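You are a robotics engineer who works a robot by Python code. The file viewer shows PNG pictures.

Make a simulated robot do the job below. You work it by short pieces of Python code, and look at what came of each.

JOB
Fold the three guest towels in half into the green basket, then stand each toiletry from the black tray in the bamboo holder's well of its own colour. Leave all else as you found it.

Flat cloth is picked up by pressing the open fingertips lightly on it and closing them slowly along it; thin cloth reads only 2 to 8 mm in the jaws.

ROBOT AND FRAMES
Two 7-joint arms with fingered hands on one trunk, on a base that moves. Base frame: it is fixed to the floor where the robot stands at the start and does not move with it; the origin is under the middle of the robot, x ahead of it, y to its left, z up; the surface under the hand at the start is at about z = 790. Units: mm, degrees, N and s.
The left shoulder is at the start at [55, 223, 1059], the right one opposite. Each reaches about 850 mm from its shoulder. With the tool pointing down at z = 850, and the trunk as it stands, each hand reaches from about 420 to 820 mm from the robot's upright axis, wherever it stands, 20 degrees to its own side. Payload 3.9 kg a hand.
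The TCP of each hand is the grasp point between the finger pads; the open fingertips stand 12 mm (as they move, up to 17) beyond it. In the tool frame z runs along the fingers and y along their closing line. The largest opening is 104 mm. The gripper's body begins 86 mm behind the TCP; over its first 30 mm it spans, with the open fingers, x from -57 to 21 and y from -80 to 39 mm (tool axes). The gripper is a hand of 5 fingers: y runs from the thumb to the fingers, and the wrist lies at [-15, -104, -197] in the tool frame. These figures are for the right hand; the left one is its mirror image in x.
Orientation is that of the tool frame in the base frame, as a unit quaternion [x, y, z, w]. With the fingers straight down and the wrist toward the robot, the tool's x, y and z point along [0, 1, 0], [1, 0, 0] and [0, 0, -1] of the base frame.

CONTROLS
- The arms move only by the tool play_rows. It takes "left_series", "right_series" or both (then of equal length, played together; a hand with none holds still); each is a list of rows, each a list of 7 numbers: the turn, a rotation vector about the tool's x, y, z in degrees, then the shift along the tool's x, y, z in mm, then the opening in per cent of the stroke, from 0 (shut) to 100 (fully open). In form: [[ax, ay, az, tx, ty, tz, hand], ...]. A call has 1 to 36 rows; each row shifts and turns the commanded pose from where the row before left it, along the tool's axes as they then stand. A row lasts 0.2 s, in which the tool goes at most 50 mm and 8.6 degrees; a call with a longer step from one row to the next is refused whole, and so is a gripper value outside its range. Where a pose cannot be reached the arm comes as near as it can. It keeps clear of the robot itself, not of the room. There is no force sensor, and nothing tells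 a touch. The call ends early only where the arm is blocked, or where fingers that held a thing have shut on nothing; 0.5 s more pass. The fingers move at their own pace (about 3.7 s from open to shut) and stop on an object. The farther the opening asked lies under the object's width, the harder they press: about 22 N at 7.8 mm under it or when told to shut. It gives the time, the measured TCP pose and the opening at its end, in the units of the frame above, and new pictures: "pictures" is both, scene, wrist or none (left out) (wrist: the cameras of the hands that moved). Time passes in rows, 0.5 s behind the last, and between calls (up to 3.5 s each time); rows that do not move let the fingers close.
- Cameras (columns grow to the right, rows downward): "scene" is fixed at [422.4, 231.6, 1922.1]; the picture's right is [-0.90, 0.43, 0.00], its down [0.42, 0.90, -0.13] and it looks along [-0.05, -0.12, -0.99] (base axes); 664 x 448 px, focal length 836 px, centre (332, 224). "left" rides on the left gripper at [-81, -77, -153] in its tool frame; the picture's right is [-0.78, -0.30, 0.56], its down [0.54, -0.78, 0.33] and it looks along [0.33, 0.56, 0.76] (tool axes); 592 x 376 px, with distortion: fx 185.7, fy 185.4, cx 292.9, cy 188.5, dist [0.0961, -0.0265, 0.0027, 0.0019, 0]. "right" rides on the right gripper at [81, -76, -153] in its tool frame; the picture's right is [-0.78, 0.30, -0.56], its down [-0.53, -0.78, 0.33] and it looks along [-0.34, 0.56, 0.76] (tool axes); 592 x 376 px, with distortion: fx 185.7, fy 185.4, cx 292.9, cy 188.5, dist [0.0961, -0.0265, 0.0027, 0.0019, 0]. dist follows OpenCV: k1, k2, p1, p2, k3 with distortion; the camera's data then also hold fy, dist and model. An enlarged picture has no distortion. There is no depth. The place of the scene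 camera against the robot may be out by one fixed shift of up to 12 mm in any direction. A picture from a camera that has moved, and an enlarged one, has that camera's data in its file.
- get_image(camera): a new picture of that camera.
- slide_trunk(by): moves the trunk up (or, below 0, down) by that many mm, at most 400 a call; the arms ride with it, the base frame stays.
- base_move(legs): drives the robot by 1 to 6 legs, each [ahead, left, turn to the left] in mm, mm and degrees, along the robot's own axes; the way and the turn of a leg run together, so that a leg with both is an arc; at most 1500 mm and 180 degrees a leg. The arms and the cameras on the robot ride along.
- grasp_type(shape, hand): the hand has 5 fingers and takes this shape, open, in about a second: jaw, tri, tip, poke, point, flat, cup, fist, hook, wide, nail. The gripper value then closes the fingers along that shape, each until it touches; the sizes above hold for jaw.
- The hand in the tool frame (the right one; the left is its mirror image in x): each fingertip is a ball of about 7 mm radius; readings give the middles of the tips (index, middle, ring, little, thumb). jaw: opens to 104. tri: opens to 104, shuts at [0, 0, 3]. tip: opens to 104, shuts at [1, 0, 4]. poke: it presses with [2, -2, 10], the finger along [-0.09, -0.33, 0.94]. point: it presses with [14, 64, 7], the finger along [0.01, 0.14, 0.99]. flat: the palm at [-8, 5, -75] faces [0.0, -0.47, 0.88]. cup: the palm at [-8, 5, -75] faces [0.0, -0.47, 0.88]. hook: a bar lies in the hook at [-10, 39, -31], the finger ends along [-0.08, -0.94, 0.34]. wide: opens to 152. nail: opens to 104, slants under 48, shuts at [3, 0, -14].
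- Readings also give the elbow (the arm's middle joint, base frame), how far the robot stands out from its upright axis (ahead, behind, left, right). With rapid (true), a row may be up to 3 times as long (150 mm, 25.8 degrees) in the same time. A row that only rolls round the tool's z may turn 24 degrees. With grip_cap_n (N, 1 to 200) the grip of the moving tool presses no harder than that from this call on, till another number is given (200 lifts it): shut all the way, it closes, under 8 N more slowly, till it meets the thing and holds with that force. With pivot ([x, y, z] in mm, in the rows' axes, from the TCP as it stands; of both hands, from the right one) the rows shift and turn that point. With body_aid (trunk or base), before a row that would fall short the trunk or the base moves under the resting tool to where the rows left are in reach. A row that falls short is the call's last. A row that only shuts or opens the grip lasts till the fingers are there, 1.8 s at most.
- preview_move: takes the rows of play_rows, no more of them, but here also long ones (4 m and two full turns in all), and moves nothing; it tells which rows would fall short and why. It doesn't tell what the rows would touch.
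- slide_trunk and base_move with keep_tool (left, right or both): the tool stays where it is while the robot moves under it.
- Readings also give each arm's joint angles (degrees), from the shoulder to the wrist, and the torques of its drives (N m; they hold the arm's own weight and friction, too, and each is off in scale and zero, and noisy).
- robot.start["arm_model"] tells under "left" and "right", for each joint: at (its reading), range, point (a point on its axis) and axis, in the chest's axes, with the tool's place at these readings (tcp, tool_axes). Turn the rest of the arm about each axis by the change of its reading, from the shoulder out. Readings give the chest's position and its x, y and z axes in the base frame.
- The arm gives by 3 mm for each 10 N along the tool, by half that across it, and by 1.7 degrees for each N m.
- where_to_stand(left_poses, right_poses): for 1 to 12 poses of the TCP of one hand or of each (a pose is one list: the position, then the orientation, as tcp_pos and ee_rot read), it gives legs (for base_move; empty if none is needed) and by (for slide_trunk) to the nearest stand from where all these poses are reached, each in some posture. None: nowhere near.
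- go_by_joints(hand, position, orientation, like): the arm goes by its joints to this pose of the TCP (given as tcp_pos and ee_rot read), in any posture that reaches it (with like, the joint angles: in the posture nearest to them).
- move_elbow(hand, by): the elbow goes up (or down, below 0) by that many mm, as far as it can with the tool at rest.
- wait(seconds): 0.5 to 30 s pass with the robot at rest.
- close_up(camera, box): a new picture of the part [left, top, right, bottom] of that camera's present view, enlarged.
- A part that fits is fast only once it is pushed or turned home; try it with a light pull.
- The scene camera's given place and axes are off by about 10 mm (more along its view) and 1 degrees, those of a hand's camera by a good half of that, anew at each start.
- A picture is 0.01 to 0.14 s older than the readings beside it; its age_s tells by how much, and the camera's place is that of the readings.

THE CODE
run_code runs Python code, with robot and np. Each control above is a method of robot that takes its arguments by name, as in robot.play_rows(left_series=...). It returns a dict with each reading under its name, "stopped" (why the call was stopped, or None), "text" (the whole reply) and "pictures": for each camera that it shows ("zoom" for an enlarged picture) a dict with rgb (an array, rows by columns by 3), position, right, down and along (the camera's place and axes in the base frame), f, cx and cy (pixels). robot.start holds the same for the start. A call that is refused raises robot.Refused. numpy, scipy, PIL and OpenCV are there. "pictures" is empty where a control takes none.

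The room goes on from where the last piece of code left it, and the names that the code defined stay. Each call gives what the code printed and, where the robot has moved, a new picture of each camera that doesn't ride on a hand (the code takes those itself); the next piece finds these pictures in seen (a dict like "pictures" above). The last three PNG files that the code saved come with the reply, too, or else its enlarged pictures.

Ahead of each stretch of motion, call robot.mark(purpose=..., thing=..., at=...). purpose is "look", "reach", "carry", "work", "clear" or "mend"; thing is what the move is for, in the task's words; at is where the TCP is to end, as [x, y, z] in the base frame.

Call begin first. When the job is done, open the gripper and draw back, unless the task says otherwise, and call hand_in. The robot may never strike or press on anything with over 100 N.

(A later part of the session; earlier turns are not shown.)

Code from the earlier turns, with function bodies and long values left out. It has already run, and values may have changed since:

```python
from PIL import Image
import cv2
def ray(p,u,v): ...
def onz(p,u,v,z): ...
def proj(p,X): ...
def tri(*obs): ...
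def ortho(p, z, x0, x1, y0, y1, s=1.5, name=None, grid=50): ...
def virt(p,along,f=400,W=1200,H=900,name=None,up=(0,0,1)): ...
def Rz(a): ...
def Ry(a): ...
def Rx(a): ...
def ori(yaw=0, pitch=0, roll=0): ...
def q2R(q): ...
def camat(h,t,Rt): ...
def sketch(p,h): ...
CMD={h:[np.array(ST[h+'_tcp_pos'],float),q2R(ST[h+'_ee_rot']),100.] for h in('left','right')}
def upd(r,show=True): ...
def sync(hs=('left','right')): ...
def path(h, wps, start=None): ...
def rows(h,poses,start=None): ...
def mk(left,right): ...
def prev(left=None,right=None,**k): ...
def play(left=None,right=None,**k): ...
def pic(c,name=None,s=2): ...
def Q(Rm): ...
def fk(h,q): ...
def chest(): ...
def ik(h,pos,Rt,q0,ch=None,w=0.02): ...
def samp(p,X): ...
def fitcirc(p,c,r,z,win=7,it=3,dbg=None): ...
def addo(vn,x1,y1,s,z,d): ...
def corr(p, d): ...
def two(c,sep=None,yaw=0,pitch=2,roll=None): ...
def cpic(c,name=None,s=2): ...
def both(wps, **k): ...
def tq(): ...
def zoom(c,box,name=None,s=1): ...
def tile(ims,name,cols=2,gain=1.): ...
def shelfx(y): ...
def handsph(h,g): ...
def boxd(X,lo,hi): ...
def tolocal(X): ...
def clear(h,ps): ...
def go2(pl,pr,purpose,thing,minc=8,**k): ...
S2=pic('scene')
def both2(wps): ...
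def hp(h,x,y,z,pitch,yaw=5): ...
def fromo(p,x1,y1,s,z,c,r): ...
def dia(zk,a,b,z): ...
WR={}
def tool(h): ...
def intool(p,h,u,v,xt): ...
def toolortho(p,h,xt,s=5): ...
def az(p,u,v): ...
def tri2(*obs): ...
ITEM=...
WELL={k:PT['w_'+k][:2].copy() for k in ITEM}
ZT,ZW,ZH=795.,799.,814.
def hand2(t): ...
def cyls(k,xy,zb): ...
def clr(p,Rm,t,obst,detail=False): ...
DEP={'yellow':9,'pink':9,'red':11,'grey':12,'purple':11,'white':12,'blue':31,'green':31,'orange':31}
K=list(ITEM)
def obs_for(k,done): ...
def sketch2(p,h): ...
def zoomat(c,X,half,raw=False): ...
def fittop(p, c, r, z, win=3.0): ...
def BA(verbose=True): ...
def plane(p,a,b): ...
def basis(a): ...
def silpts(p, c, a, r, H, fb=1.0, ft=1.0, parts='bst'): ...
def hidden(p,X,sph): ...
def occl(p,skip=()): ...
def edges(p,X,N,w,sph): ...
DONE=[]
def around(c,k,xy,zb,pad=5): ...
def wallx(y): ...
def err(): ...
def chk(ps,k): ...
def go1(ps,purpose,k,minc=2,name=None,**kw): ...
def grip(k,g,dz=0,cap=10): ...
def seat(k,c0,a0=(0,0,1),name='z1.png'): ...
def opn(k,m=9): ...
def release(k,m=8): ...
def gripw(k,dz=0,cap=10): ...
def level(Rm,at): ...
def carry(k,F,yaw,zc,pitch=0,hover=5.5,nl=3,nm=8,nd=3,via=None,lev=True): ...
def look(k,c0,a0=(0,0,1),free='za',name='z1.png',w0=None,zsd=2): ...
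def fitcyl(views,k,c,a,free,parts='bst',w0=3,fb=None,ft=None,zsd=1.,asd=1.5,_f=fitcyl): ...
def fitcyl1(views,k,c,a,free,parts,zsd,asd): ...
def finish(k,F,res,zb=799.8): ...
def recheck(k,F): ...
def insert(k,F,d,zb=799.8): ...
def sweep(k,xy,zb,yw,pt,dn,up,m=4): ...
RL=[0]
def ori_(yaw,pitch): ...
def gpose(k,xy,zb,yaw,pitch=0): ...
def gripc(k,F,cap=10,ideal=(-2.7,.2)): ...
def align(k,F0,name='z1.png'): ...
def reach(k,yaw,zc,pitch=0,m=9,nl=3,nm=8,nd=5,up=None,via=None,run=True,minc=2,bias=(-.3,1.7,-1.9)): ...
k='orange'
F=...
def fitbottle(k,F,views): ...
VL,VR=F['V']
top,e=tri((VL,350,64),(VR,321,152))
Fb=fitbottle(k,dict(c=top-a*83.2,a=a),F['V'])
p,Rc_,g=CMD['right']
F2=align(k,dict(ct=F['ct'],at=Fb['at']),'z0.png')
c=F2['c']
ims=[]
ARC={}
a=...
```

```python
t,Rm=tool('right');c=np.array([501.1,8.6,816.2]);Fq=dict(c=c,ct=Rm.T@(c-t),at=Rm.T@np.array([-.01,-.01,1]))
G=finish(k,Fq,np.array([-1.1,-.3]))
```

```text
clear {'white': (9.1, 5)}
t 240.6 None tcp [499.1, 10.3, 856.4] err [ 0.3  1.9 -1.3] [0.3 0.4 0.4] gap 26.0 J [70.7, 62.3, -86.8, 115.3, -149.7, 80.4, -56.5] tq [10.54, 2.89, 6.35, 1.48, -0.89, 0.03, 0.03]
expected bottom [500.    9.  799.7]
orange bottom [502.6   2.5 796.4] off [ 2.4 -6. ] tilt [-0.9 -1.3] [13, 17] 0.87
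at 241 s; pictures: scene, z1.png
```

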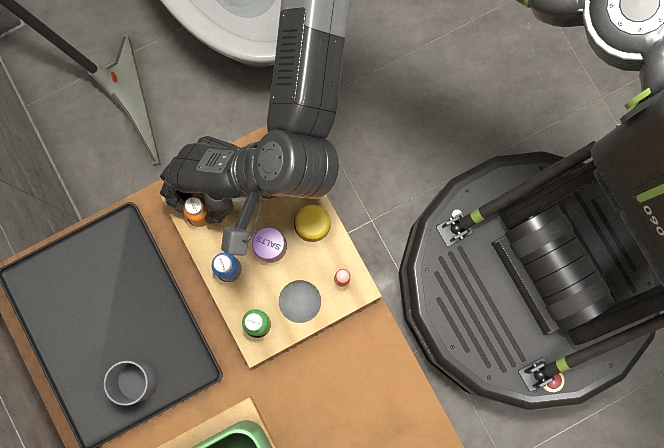

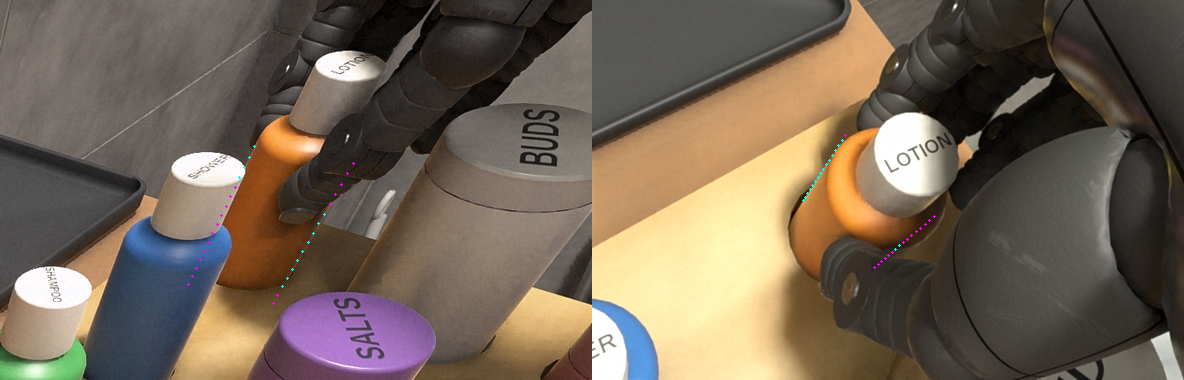

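```python
release('orange');k='grey';RL[0]=0;DEP['grey']=14
print('place',' | '.join(f"{yw}:"+sweep(k,WELL[k],ZW,yw,0,DONE,28) for yw in range(-65,-29,5)))
F=reach(k,-12,882,nl=4,nm=7,nd=4,up=903,m=10,via=[(np.array([590,70,900.]),ori(-32,0,9),opn(k,10),4)])
```

```text
clear {'white': (9.1, 0)}
t 241.9 None tcp [499.0, 10.2, 856.2] err [ 0.2  1.8 -1.5] [0.3 0.4 0.4] gap 39.0 J [70.7, 62.3, -86.8, 115.3, -149.7, 80.4, -56.5] tq [10.61, 3.42, 6.2, 1.51, -0.82, 0.15, -0.04]
place -65:pur11 | -60:pur9 | -55:pur9 | -50:pur9 | -45:pur10 | -40:pur11,gre10 | -35:pur11,gre6 | -30:gre3
own 4.1
clear {'orange': (11.5, 0)}
t 246.7 None tcp [664.9, 175.2, 853.3] err [-1.1  2.2 -1.1] [-0.2  0.   0.3] gap 62.9 J [81.6, 23.0, -89.9, 63.0, -131.3, 63.0, -113.5] tq [18.02, 1.13, 5.7, 0.93, -0.55, -0.33, -0.01]
grey bottom [665.3 172.4 795.8] tilt [0. 0.] in tool [-2.5  0.9 57.5] at tips [-2.7  0.9] [85, 85] 0.86
at 247 s; pictures: scene, z1.png
```

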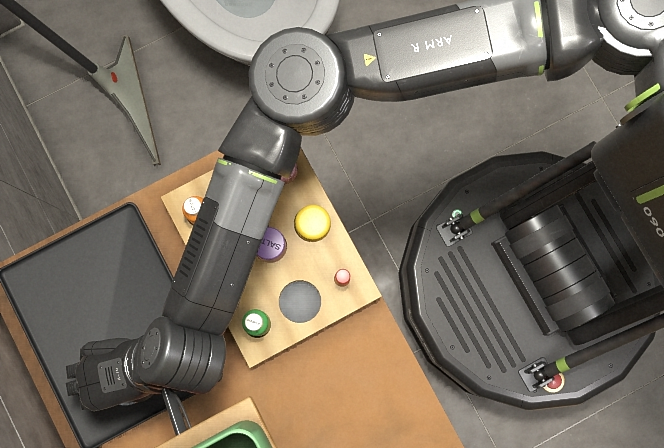

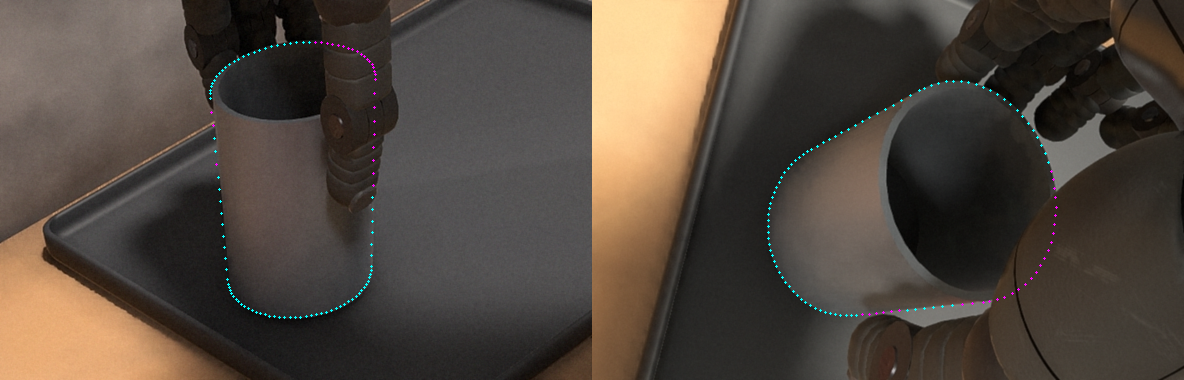

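```python
Fp=gripc(k,F,cap=8)
p0,R0_,g=CMD['right']
ps=carry(k,Fp,-46,895,nl=2,nm=6,nd=6,via=None) if False else None
Rm=level(ori(-46,0),Fp['at']);tgt=np.array([*WELL[k],ZH+6])-Rm@Fp['ct']-[-.5,.8,-1.5]
ps=path('right',[(p0+[-3,-3,28],R0_,g,3),(np.array([590,112,952.]),ori(-12),g,5),(np.array([490,120,957.]),ori(-22),g,4),(np.r_[tgt[:2],945],Rm,g,5),(tgt,Rm,g,6)])
m=min(max(np.hypot(b[0]-x,b[1]-y)-r-27,b[2]-zt) for b in [p+Rr@Fp['ct'] for p,Rr,_ in ps] for cs in obs_for(k,DONE).values() for x,y,r,zt in cs);print('load',round(m,1))
if m>6 and go1(ps,'carry',k,minc=6): F=align(k,Fp)
```

```text
clear {}
t 247.9 None tcp [664.8, 175.4, 853.1] err [-1.2  2.4 -1.3] [-0.2  0.   0.3] gap 47.8 J [81.6, 23.0, -89.9, 63.0, -131.3, 63.0, -113.5] tq [18.66, 0.74, 6.06, 0.85, -0.58, -0.16, 0.0]
[[6.4, 29.9, 4.1], [-11.0, 30.7, 3.9], [-27.8, 26.0, 0.5], [-42.8, 28.1, -11.3], [0.2, -33.3, 3.2]]
grey bottom [664.3 172.5 795.1] tilt [ 0.6 -1.3] in tool [-2.7  0.1 58. ] at tips [-4.   0.9] [80, 77] 0.96
load 14.5
clear {'shelf': (12.3, 5)}
t 253.0 None tcp [429.8, 173.4, 877.8] err [-1.3  0.6 -1.6] [ 0.2 -0.   0.3] gap 46.9 J [98.6, 28.3, -112.6, 114.8, -118.9, 98.4, -42.5] tq [13.62, 1.02, 5.64, -0.1, -0.59, 0.63, -0.09]
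grey bottom [427.9 171.9 822.7] tilt [-1.1  1.3] in tool [-1.2 -1.  55.1] [82, 77] 0.94
  left well [ 0.6 -0.6] 58 item [0.2 0.3] move [ 0.7 -2.8]
  right well [-0.6 -0.1] 44 item [-0.3 -0.2] move [ 0.1 -1.7]
  global move [ 0.4 -1.8] height 8.7
at 253 s; pictures: scene, z0.png, z1.png
```

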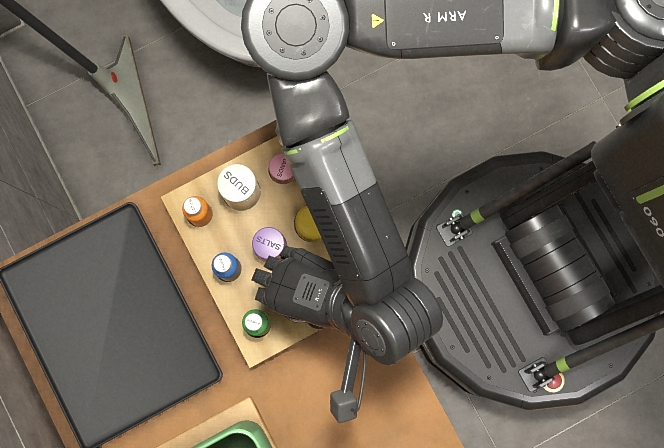

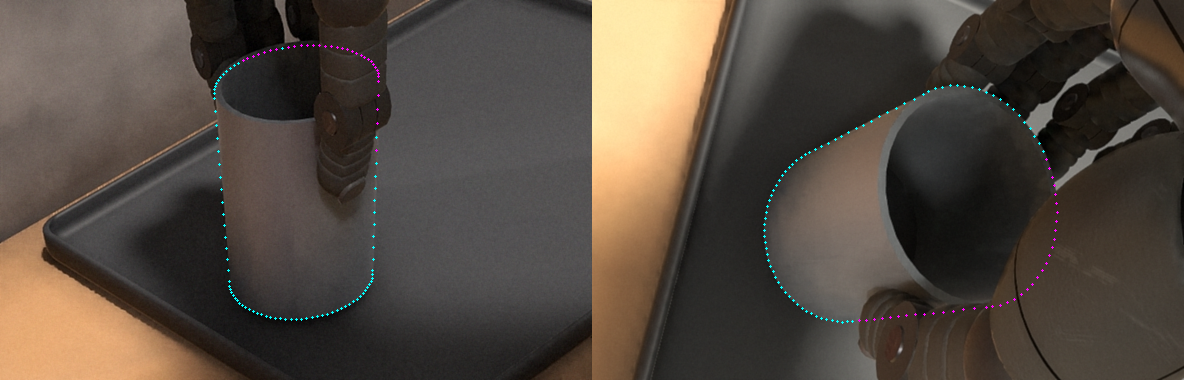

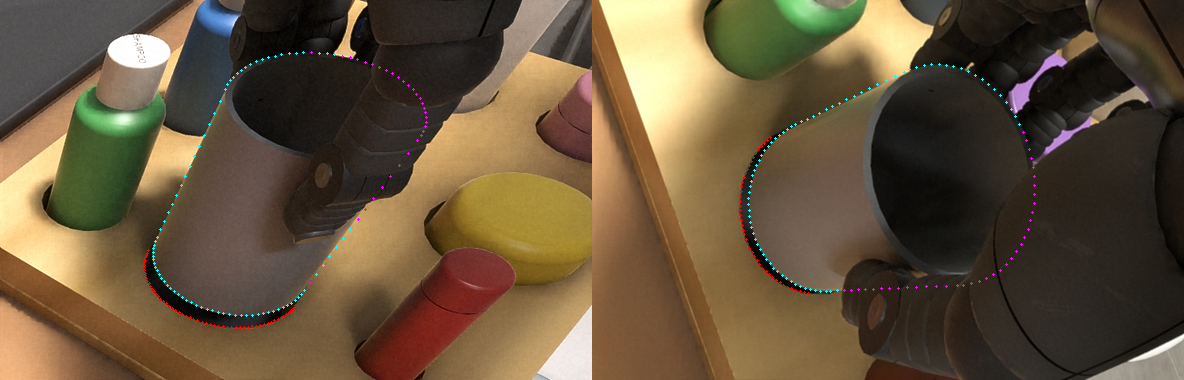

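```python
p,Rc_,g=CMD['right']
go1(path('right',[(p+[.3,-.9,-4.6],Rc_,g,2)]),'carry',k,minc=-2)
def ring(k):
    ims=[];R_=WR[k];w=WELL[k];e=R_+8;s=300/e
    for cm in('left','right'):
        pz=zoomat(cm,[[w[0]+i*(R_+3),w[1]+j*(R_+3),814] for i in(-1,1) for j in(-1,1)],1)
        im=np.clip(ortho(pz,814,w[0]-e,w[0]+e,w[1]-e,w[1]+e,s,grid=0)*1.6,0,255).astype(np.uint8)
        th=np.radians(np.arange(0,360,10));rs=np.arange(R_-7,R_+4,.05)
        XY=w+np.c_[np.cos(th),np.sin(th)][:,None]*rs[None,:,None];I=cv2.blur(samp(pz,np.concatenate([XY,np.full((*XY.shape[:2],1),814.)],-1)).mean(2),(5,1));out=[]
        for t_,row in zip(th,I):
            j=np.nanargmin(row)
            if row[j]<25 and 20<j<len(rs)-20:
                a=j;b=j
                while a>0 and row[a]<row[j]+.5*(row[max(0,j-70):j].max()-row[j]):a-=1
                while b<len(rs)-1 and row[b]<row[j]+.5*(row[j:j+70].max()-row[j]):b+=1
                out.append((round(np.degrees(t_)),round(float(rs[b]-rs[a]),1)))
        print(cm,pz['position'].round(0),out);ims.append(im)
    tile(ims,'z1.png')
ring(k)
F2=align(k,dict(ct=np.array([-2.2,-.4,57.]),at=F['at']),'z0.png')
```

```text
clear {}
t 253.8 None tcp [429.6, 172.4, 874.0] err [-1.8  0.5 -0.8] [0.1 0.1 0.3] gap 46.9 J [98.2, 28.4, -112.9, 114.6, -119.3, 98.1, -42.3] tq [14.12, 0.0, 5.63, 0.03, -0.54, 0.68, 0.05]
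left [ 358.  424. 1046.] [(0, 0.6), (10, 1.6), (20, 2.5), (30, 2.8), (40, 3.5), (50, 3.7), (60, 1.1), (70, 1.0), (80, 0.6), (90, 1.1), (100, 1.9), (110, 0.7), (120, 3.8), (130, 3.7), (160, 2.3), (170, 1.9), (180, 1.4)]
right [ 436.  283. 1023.] [(0, 1.5), (10, 1.4), (20, 2.3), (30, 2.4), (40, 2.9), (60, 3.1), (90, 2.9), (100, 2.7), (110, 2.7), (120, 2.2), (130, 2.2), (140, 1.6), (150, 1.4), (200, 3.7), (230, 2.6), (240, 1.5), (250, 2.5), (280, 0.8), (290, 4.4)]
grey bottom [427.5 170.9 818.9] tilt [-1.   1.1] in tool [-1.3 -1.1 55.1] [81, 76] 0.97
  left well [ 0.7 -0.6] 53 item [0.2 0.2] move [ 1.3 -1.7]
  right well [-0.5  0.3] 46 item [-0.2 -0.2] move [ 0.5 -0.3]
  global move [ 0.8 -0.8] height 4.9
at 254 s; pictures: scene, z1.png, z0.png
```

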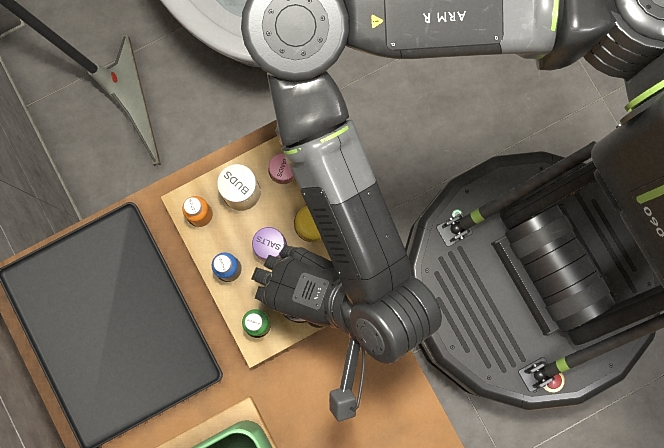

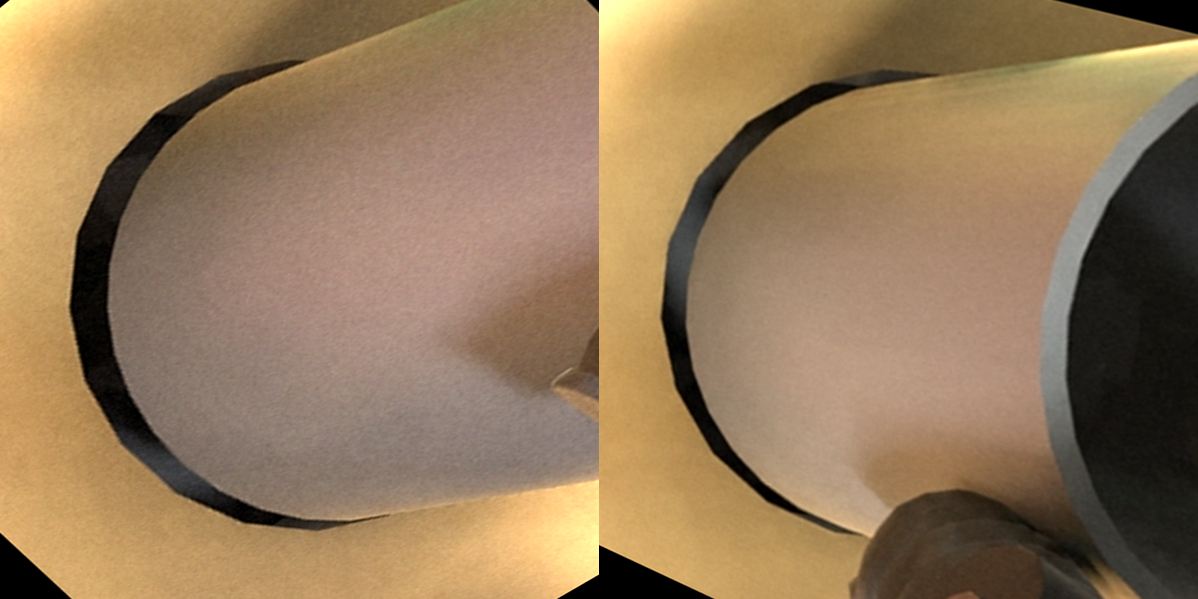

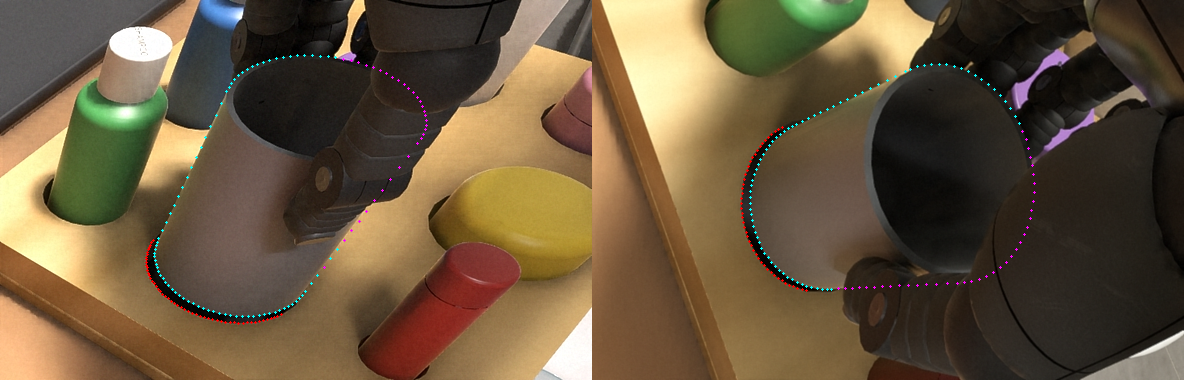

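```python
t,Rm=tool('right');c=np.array([*(WELL[k]-[.6,.7]),816.3]);Fq=dict(c=c,ct=Rm.T@(c-t),at=F2['at'])
G=finish(k,Fq,np.array([.7,.6]))
```

```text
clear {'green': (12.5, 5)}
t 255.3 None tcp [430.3, 173.2, 857.0] err [-1.8  0.7 -1.3] [0.2 0.1 0.3] gap 46.9 J [96.3, 27.7, -114.0, 113.5, -121.2, 97.0, -41.6] tq [14.11, 0.34, 5.51, 0.45, -0.51, 0.7, 0.0]
expected bottom [428.4 170.3 799.3]
grey bottom [427.3 174.9 804.3] off [-1.   4.8] tilt [-0.6  0.1] [37, 32] 0.97
at 255 s; pictures: scene, z1.png
```

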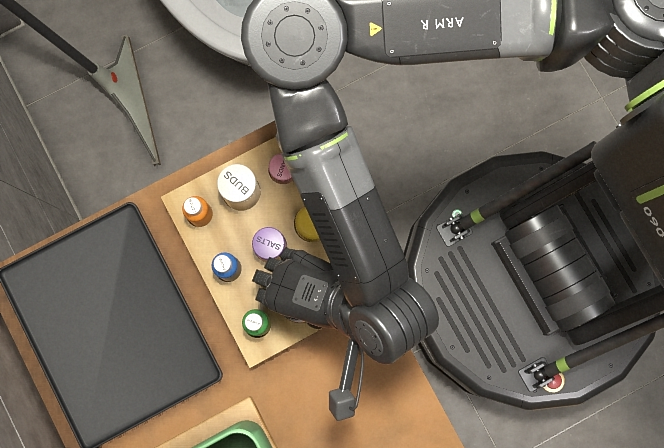

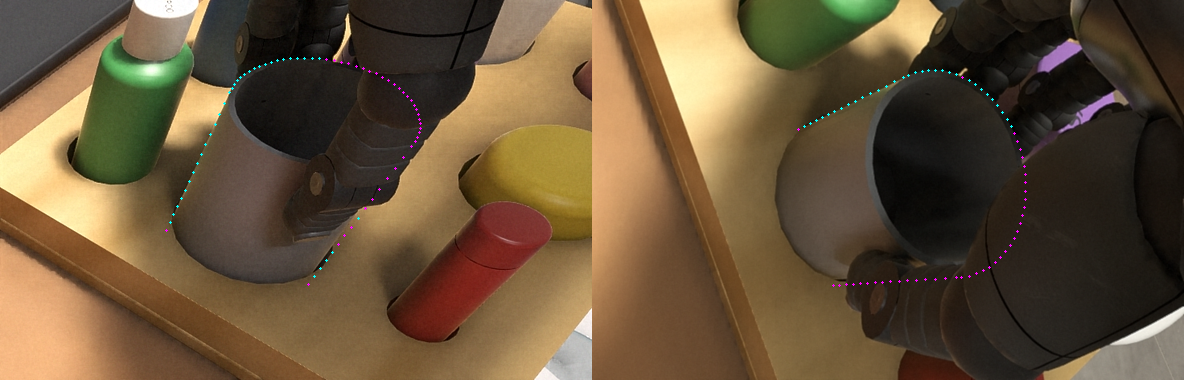

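```python
release('grey');p0,R0_,g=CMD['right']
pr=path('right',[(p0+[0,0,55],R0_,g,4),(np.array([420,60,965.]),ori(-22),85,5),(np.array([420,-75,965.]),ori(0),100,6)])
pl=path('left',[(None,None,100,15)])
ob={j:cyls(j,WELL[j],ZW) for j in K};print(min(clr(p,Rr,7+52*gg/100,ob) for p,Rr,gg in pr))
if go2(pl,pr,'clear','grey toiletry',15):
    ZF={c:zoomat(c,[[x,y,zz] for x in(340,530) for y in(-35,215) for zz in(800,885)],3) for c in('scene','left','right')}
    for c in ZF: Image.fromarray(ZF[c]['rgb']).resize((ZF[c]['rgb'].shape[1]*2,ZF[c]['rgb'].shape[0]*2),Image.LANCZOS).save(c+'.png')
```

```text
clear {'purple': (12.1, 0), 'green': (12.5, 0)}
t 256.6 None tcp [430.2, 173.1, 857.4] err [-1.9  0.6 -0.9] [ 0.2 -0.   0.3] gap 61.8 J [96.4, 27.8, -114.0, 113.5, -121.2, 97.0, -41.6] tq [14.06, 0.64, 5.98, 0.37, -0.5, 0.69, 0.0]
3.147755144968073
{'left': {}, 'right': {'shelf': (57, 4)}}
t 260.8 stopped None
left [436.1, 399.7, 874.2] err [-0.1 -0.7 -0.6] [0. 0. 0.] gap 100.4 J [43.0, 40.2, -46.3, 109.1, 61.5, -61.0, 35.3] elb [158.0, 736.0, 969.0]
right [420.0, -74.8, 963.2] err [ 0.   0.2 -1.8] [0.5 0.2 0.2] gap 101.0 J [113.1, 90.7, -109.5, 121.9, -112.5, 60.9, -139.4] elb [56.0, -247.0, 1158.0]
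base [-18.5, 303.8, 3.4] trunk [-275.0, 116.0] chest [-33.4, 298.7, 1160.1]
at 261 s; pictures: scene, scene.png, left.png, right.png
```

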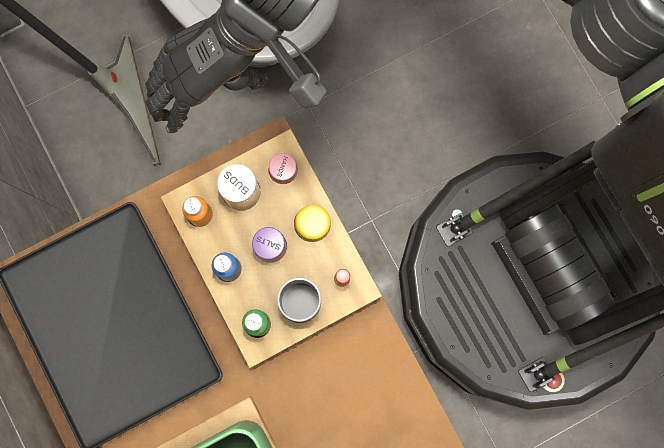

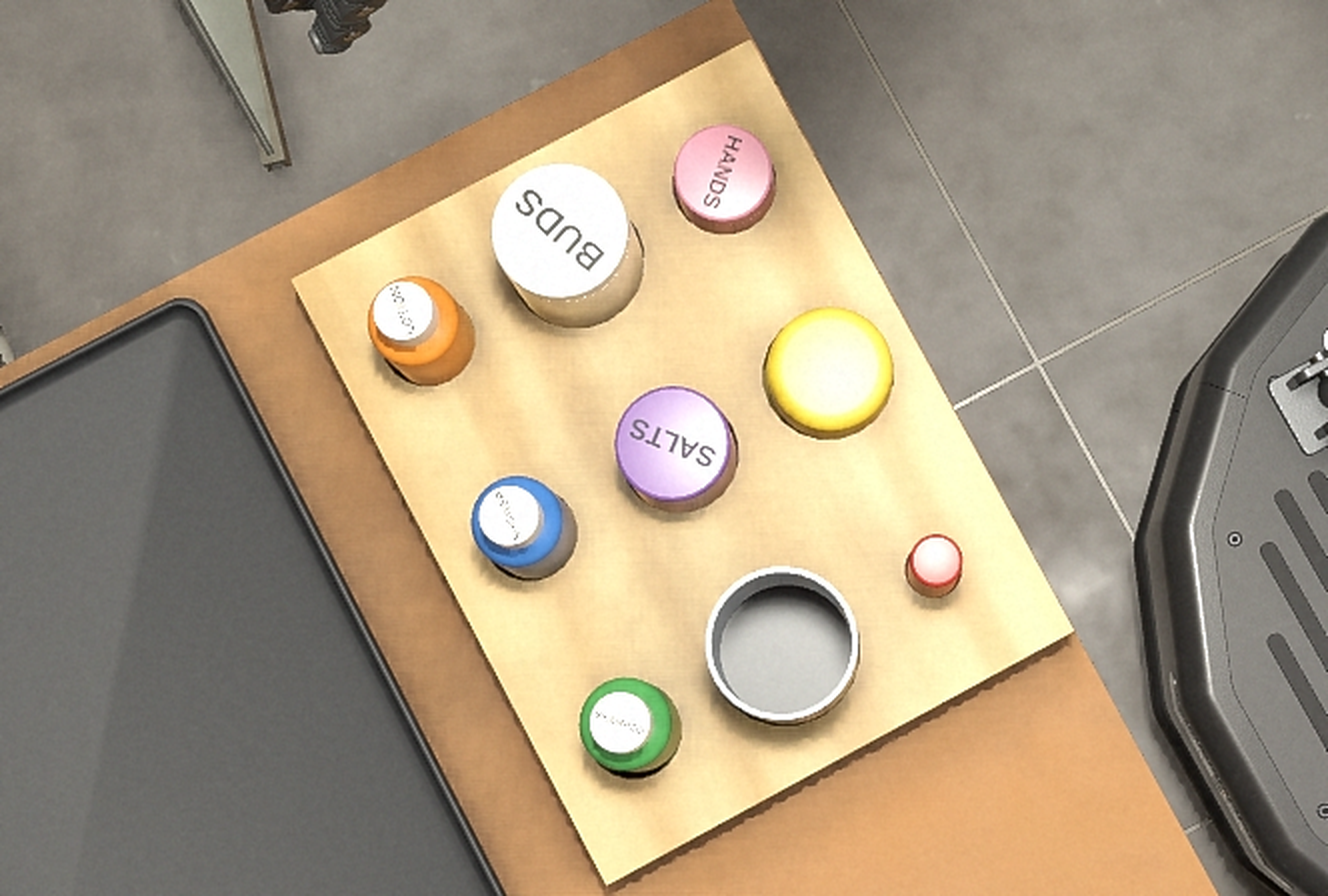

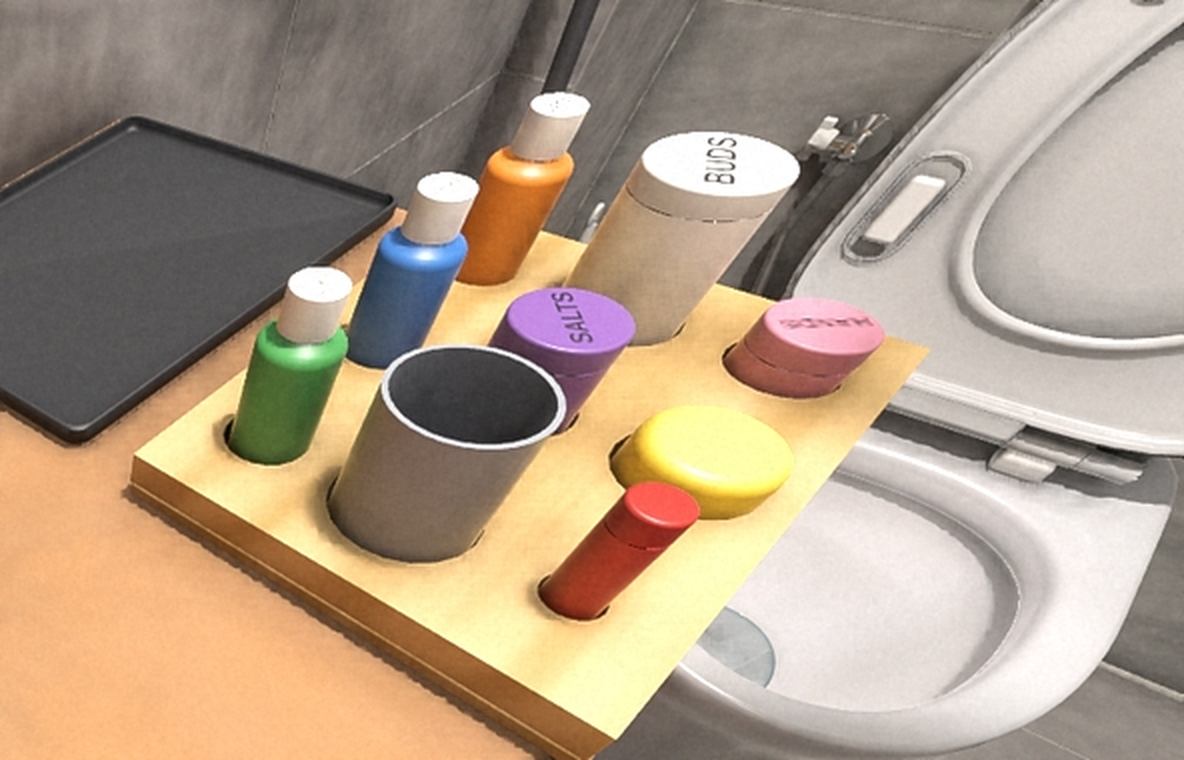

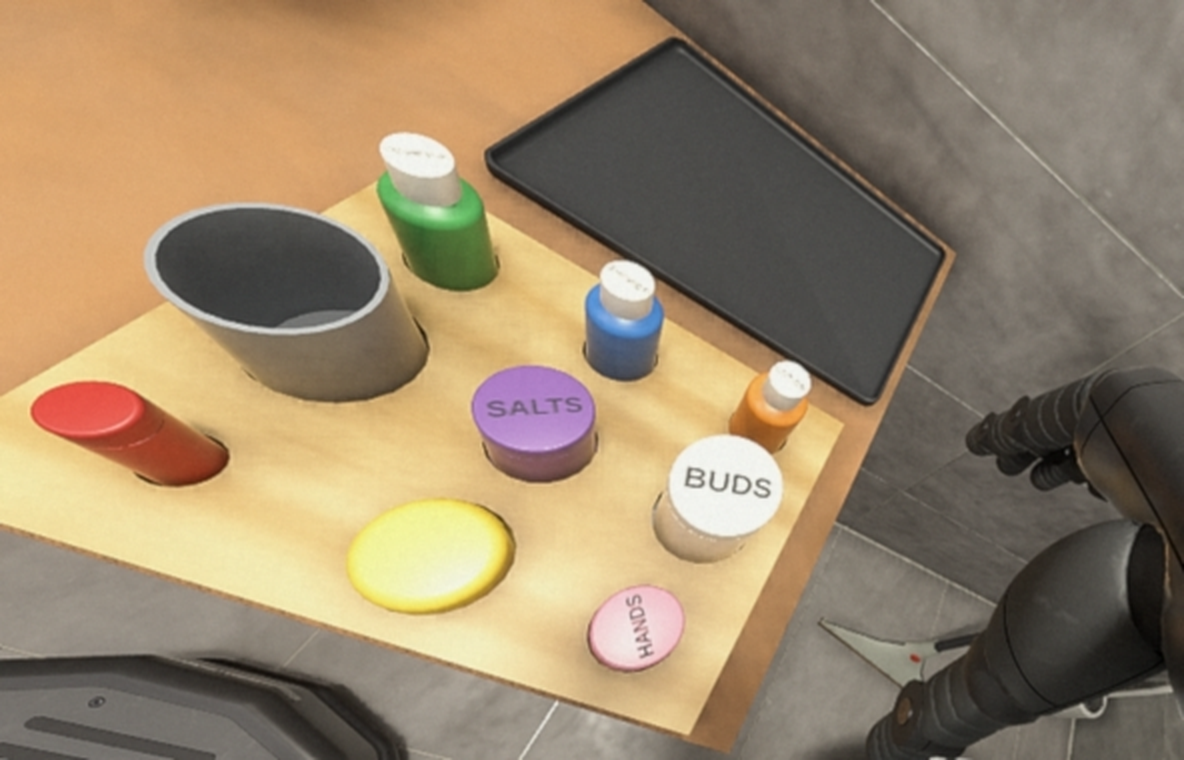

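```python
uv={'orange':((403,311),(560,107),(789,378)),'white':((560,231),(721,164),(727,486)),'pink':((724,175),(823,323),(638,627)),'yellow':((828,370),(712,448),(428,556)),'purple':((673,444),(571,320),(534,408)),'blue':((509,516),(449,187),(627,277)),'green':((620,722),(319,284),(418,153)),'grey':((782,643),(474,398),(266,270)),'red':((937,561),(662,505),(88,409))}
for k,u in uv.items():
    X,e=tri(*[(ZF[c],a[0]/2,a[1]/2) for c,a in zip(('scene','left','right'),u)]);print(k,'off',(X[:2]-WELL[k]).round(1),'foot z',round(X[2]-(ITEM[k][3]-ZT),1),e)
now=pic('scene')['rgb'];d=np.abs(now.astype(int)-S2['rgb'].astype(int)).sum(2).clip(0,255).astype(np.uint8)
tile([now,np.dstack([d]*3)],'z1.png')
```

```text
orange off [-0.8  0.6] foot z 798.8 [0.4, 0.6, 0.9]
white off [-0.4 -0.7] foot z 798.8 [0.7, 0.2, 0.5]
pink off [-0.1  0.4] foot z 799.4 [1.2, 0.7, 1.1]
yellow off [-0.9 -0.1] foot z 795.4 [1.1, 0.7, 1.4]
purple off [0.3 0.7] foot z 798.9 [0.4, 0.2, 0.4]
blue off [-0.2 -0.2] foot z 799.9 [0.5, 0.7, 1.1]
green off [-0.7 -1.3] foot z 799.3 [0.9, 0.3, 1.0]
grey off [-1.7  0.9] foot z 799.3 [0.9, 0.3, 0.7]
red off [0.3 0.5] foot z 798.4 [0.6, 0.2, 0.6]
at 261 s; pictures: z1.png
```

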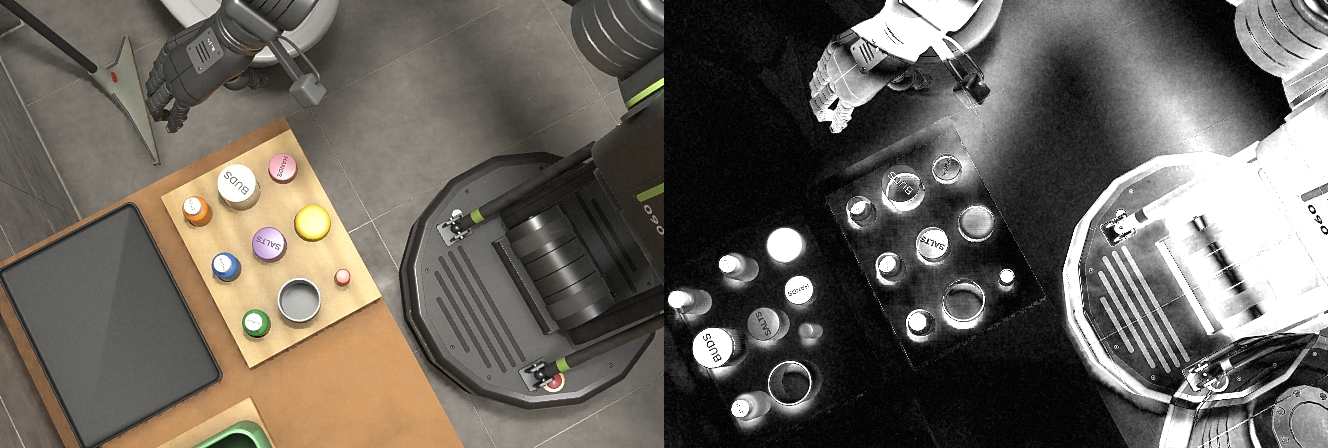

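Request:
hand_in()

```text
Handed in.
```

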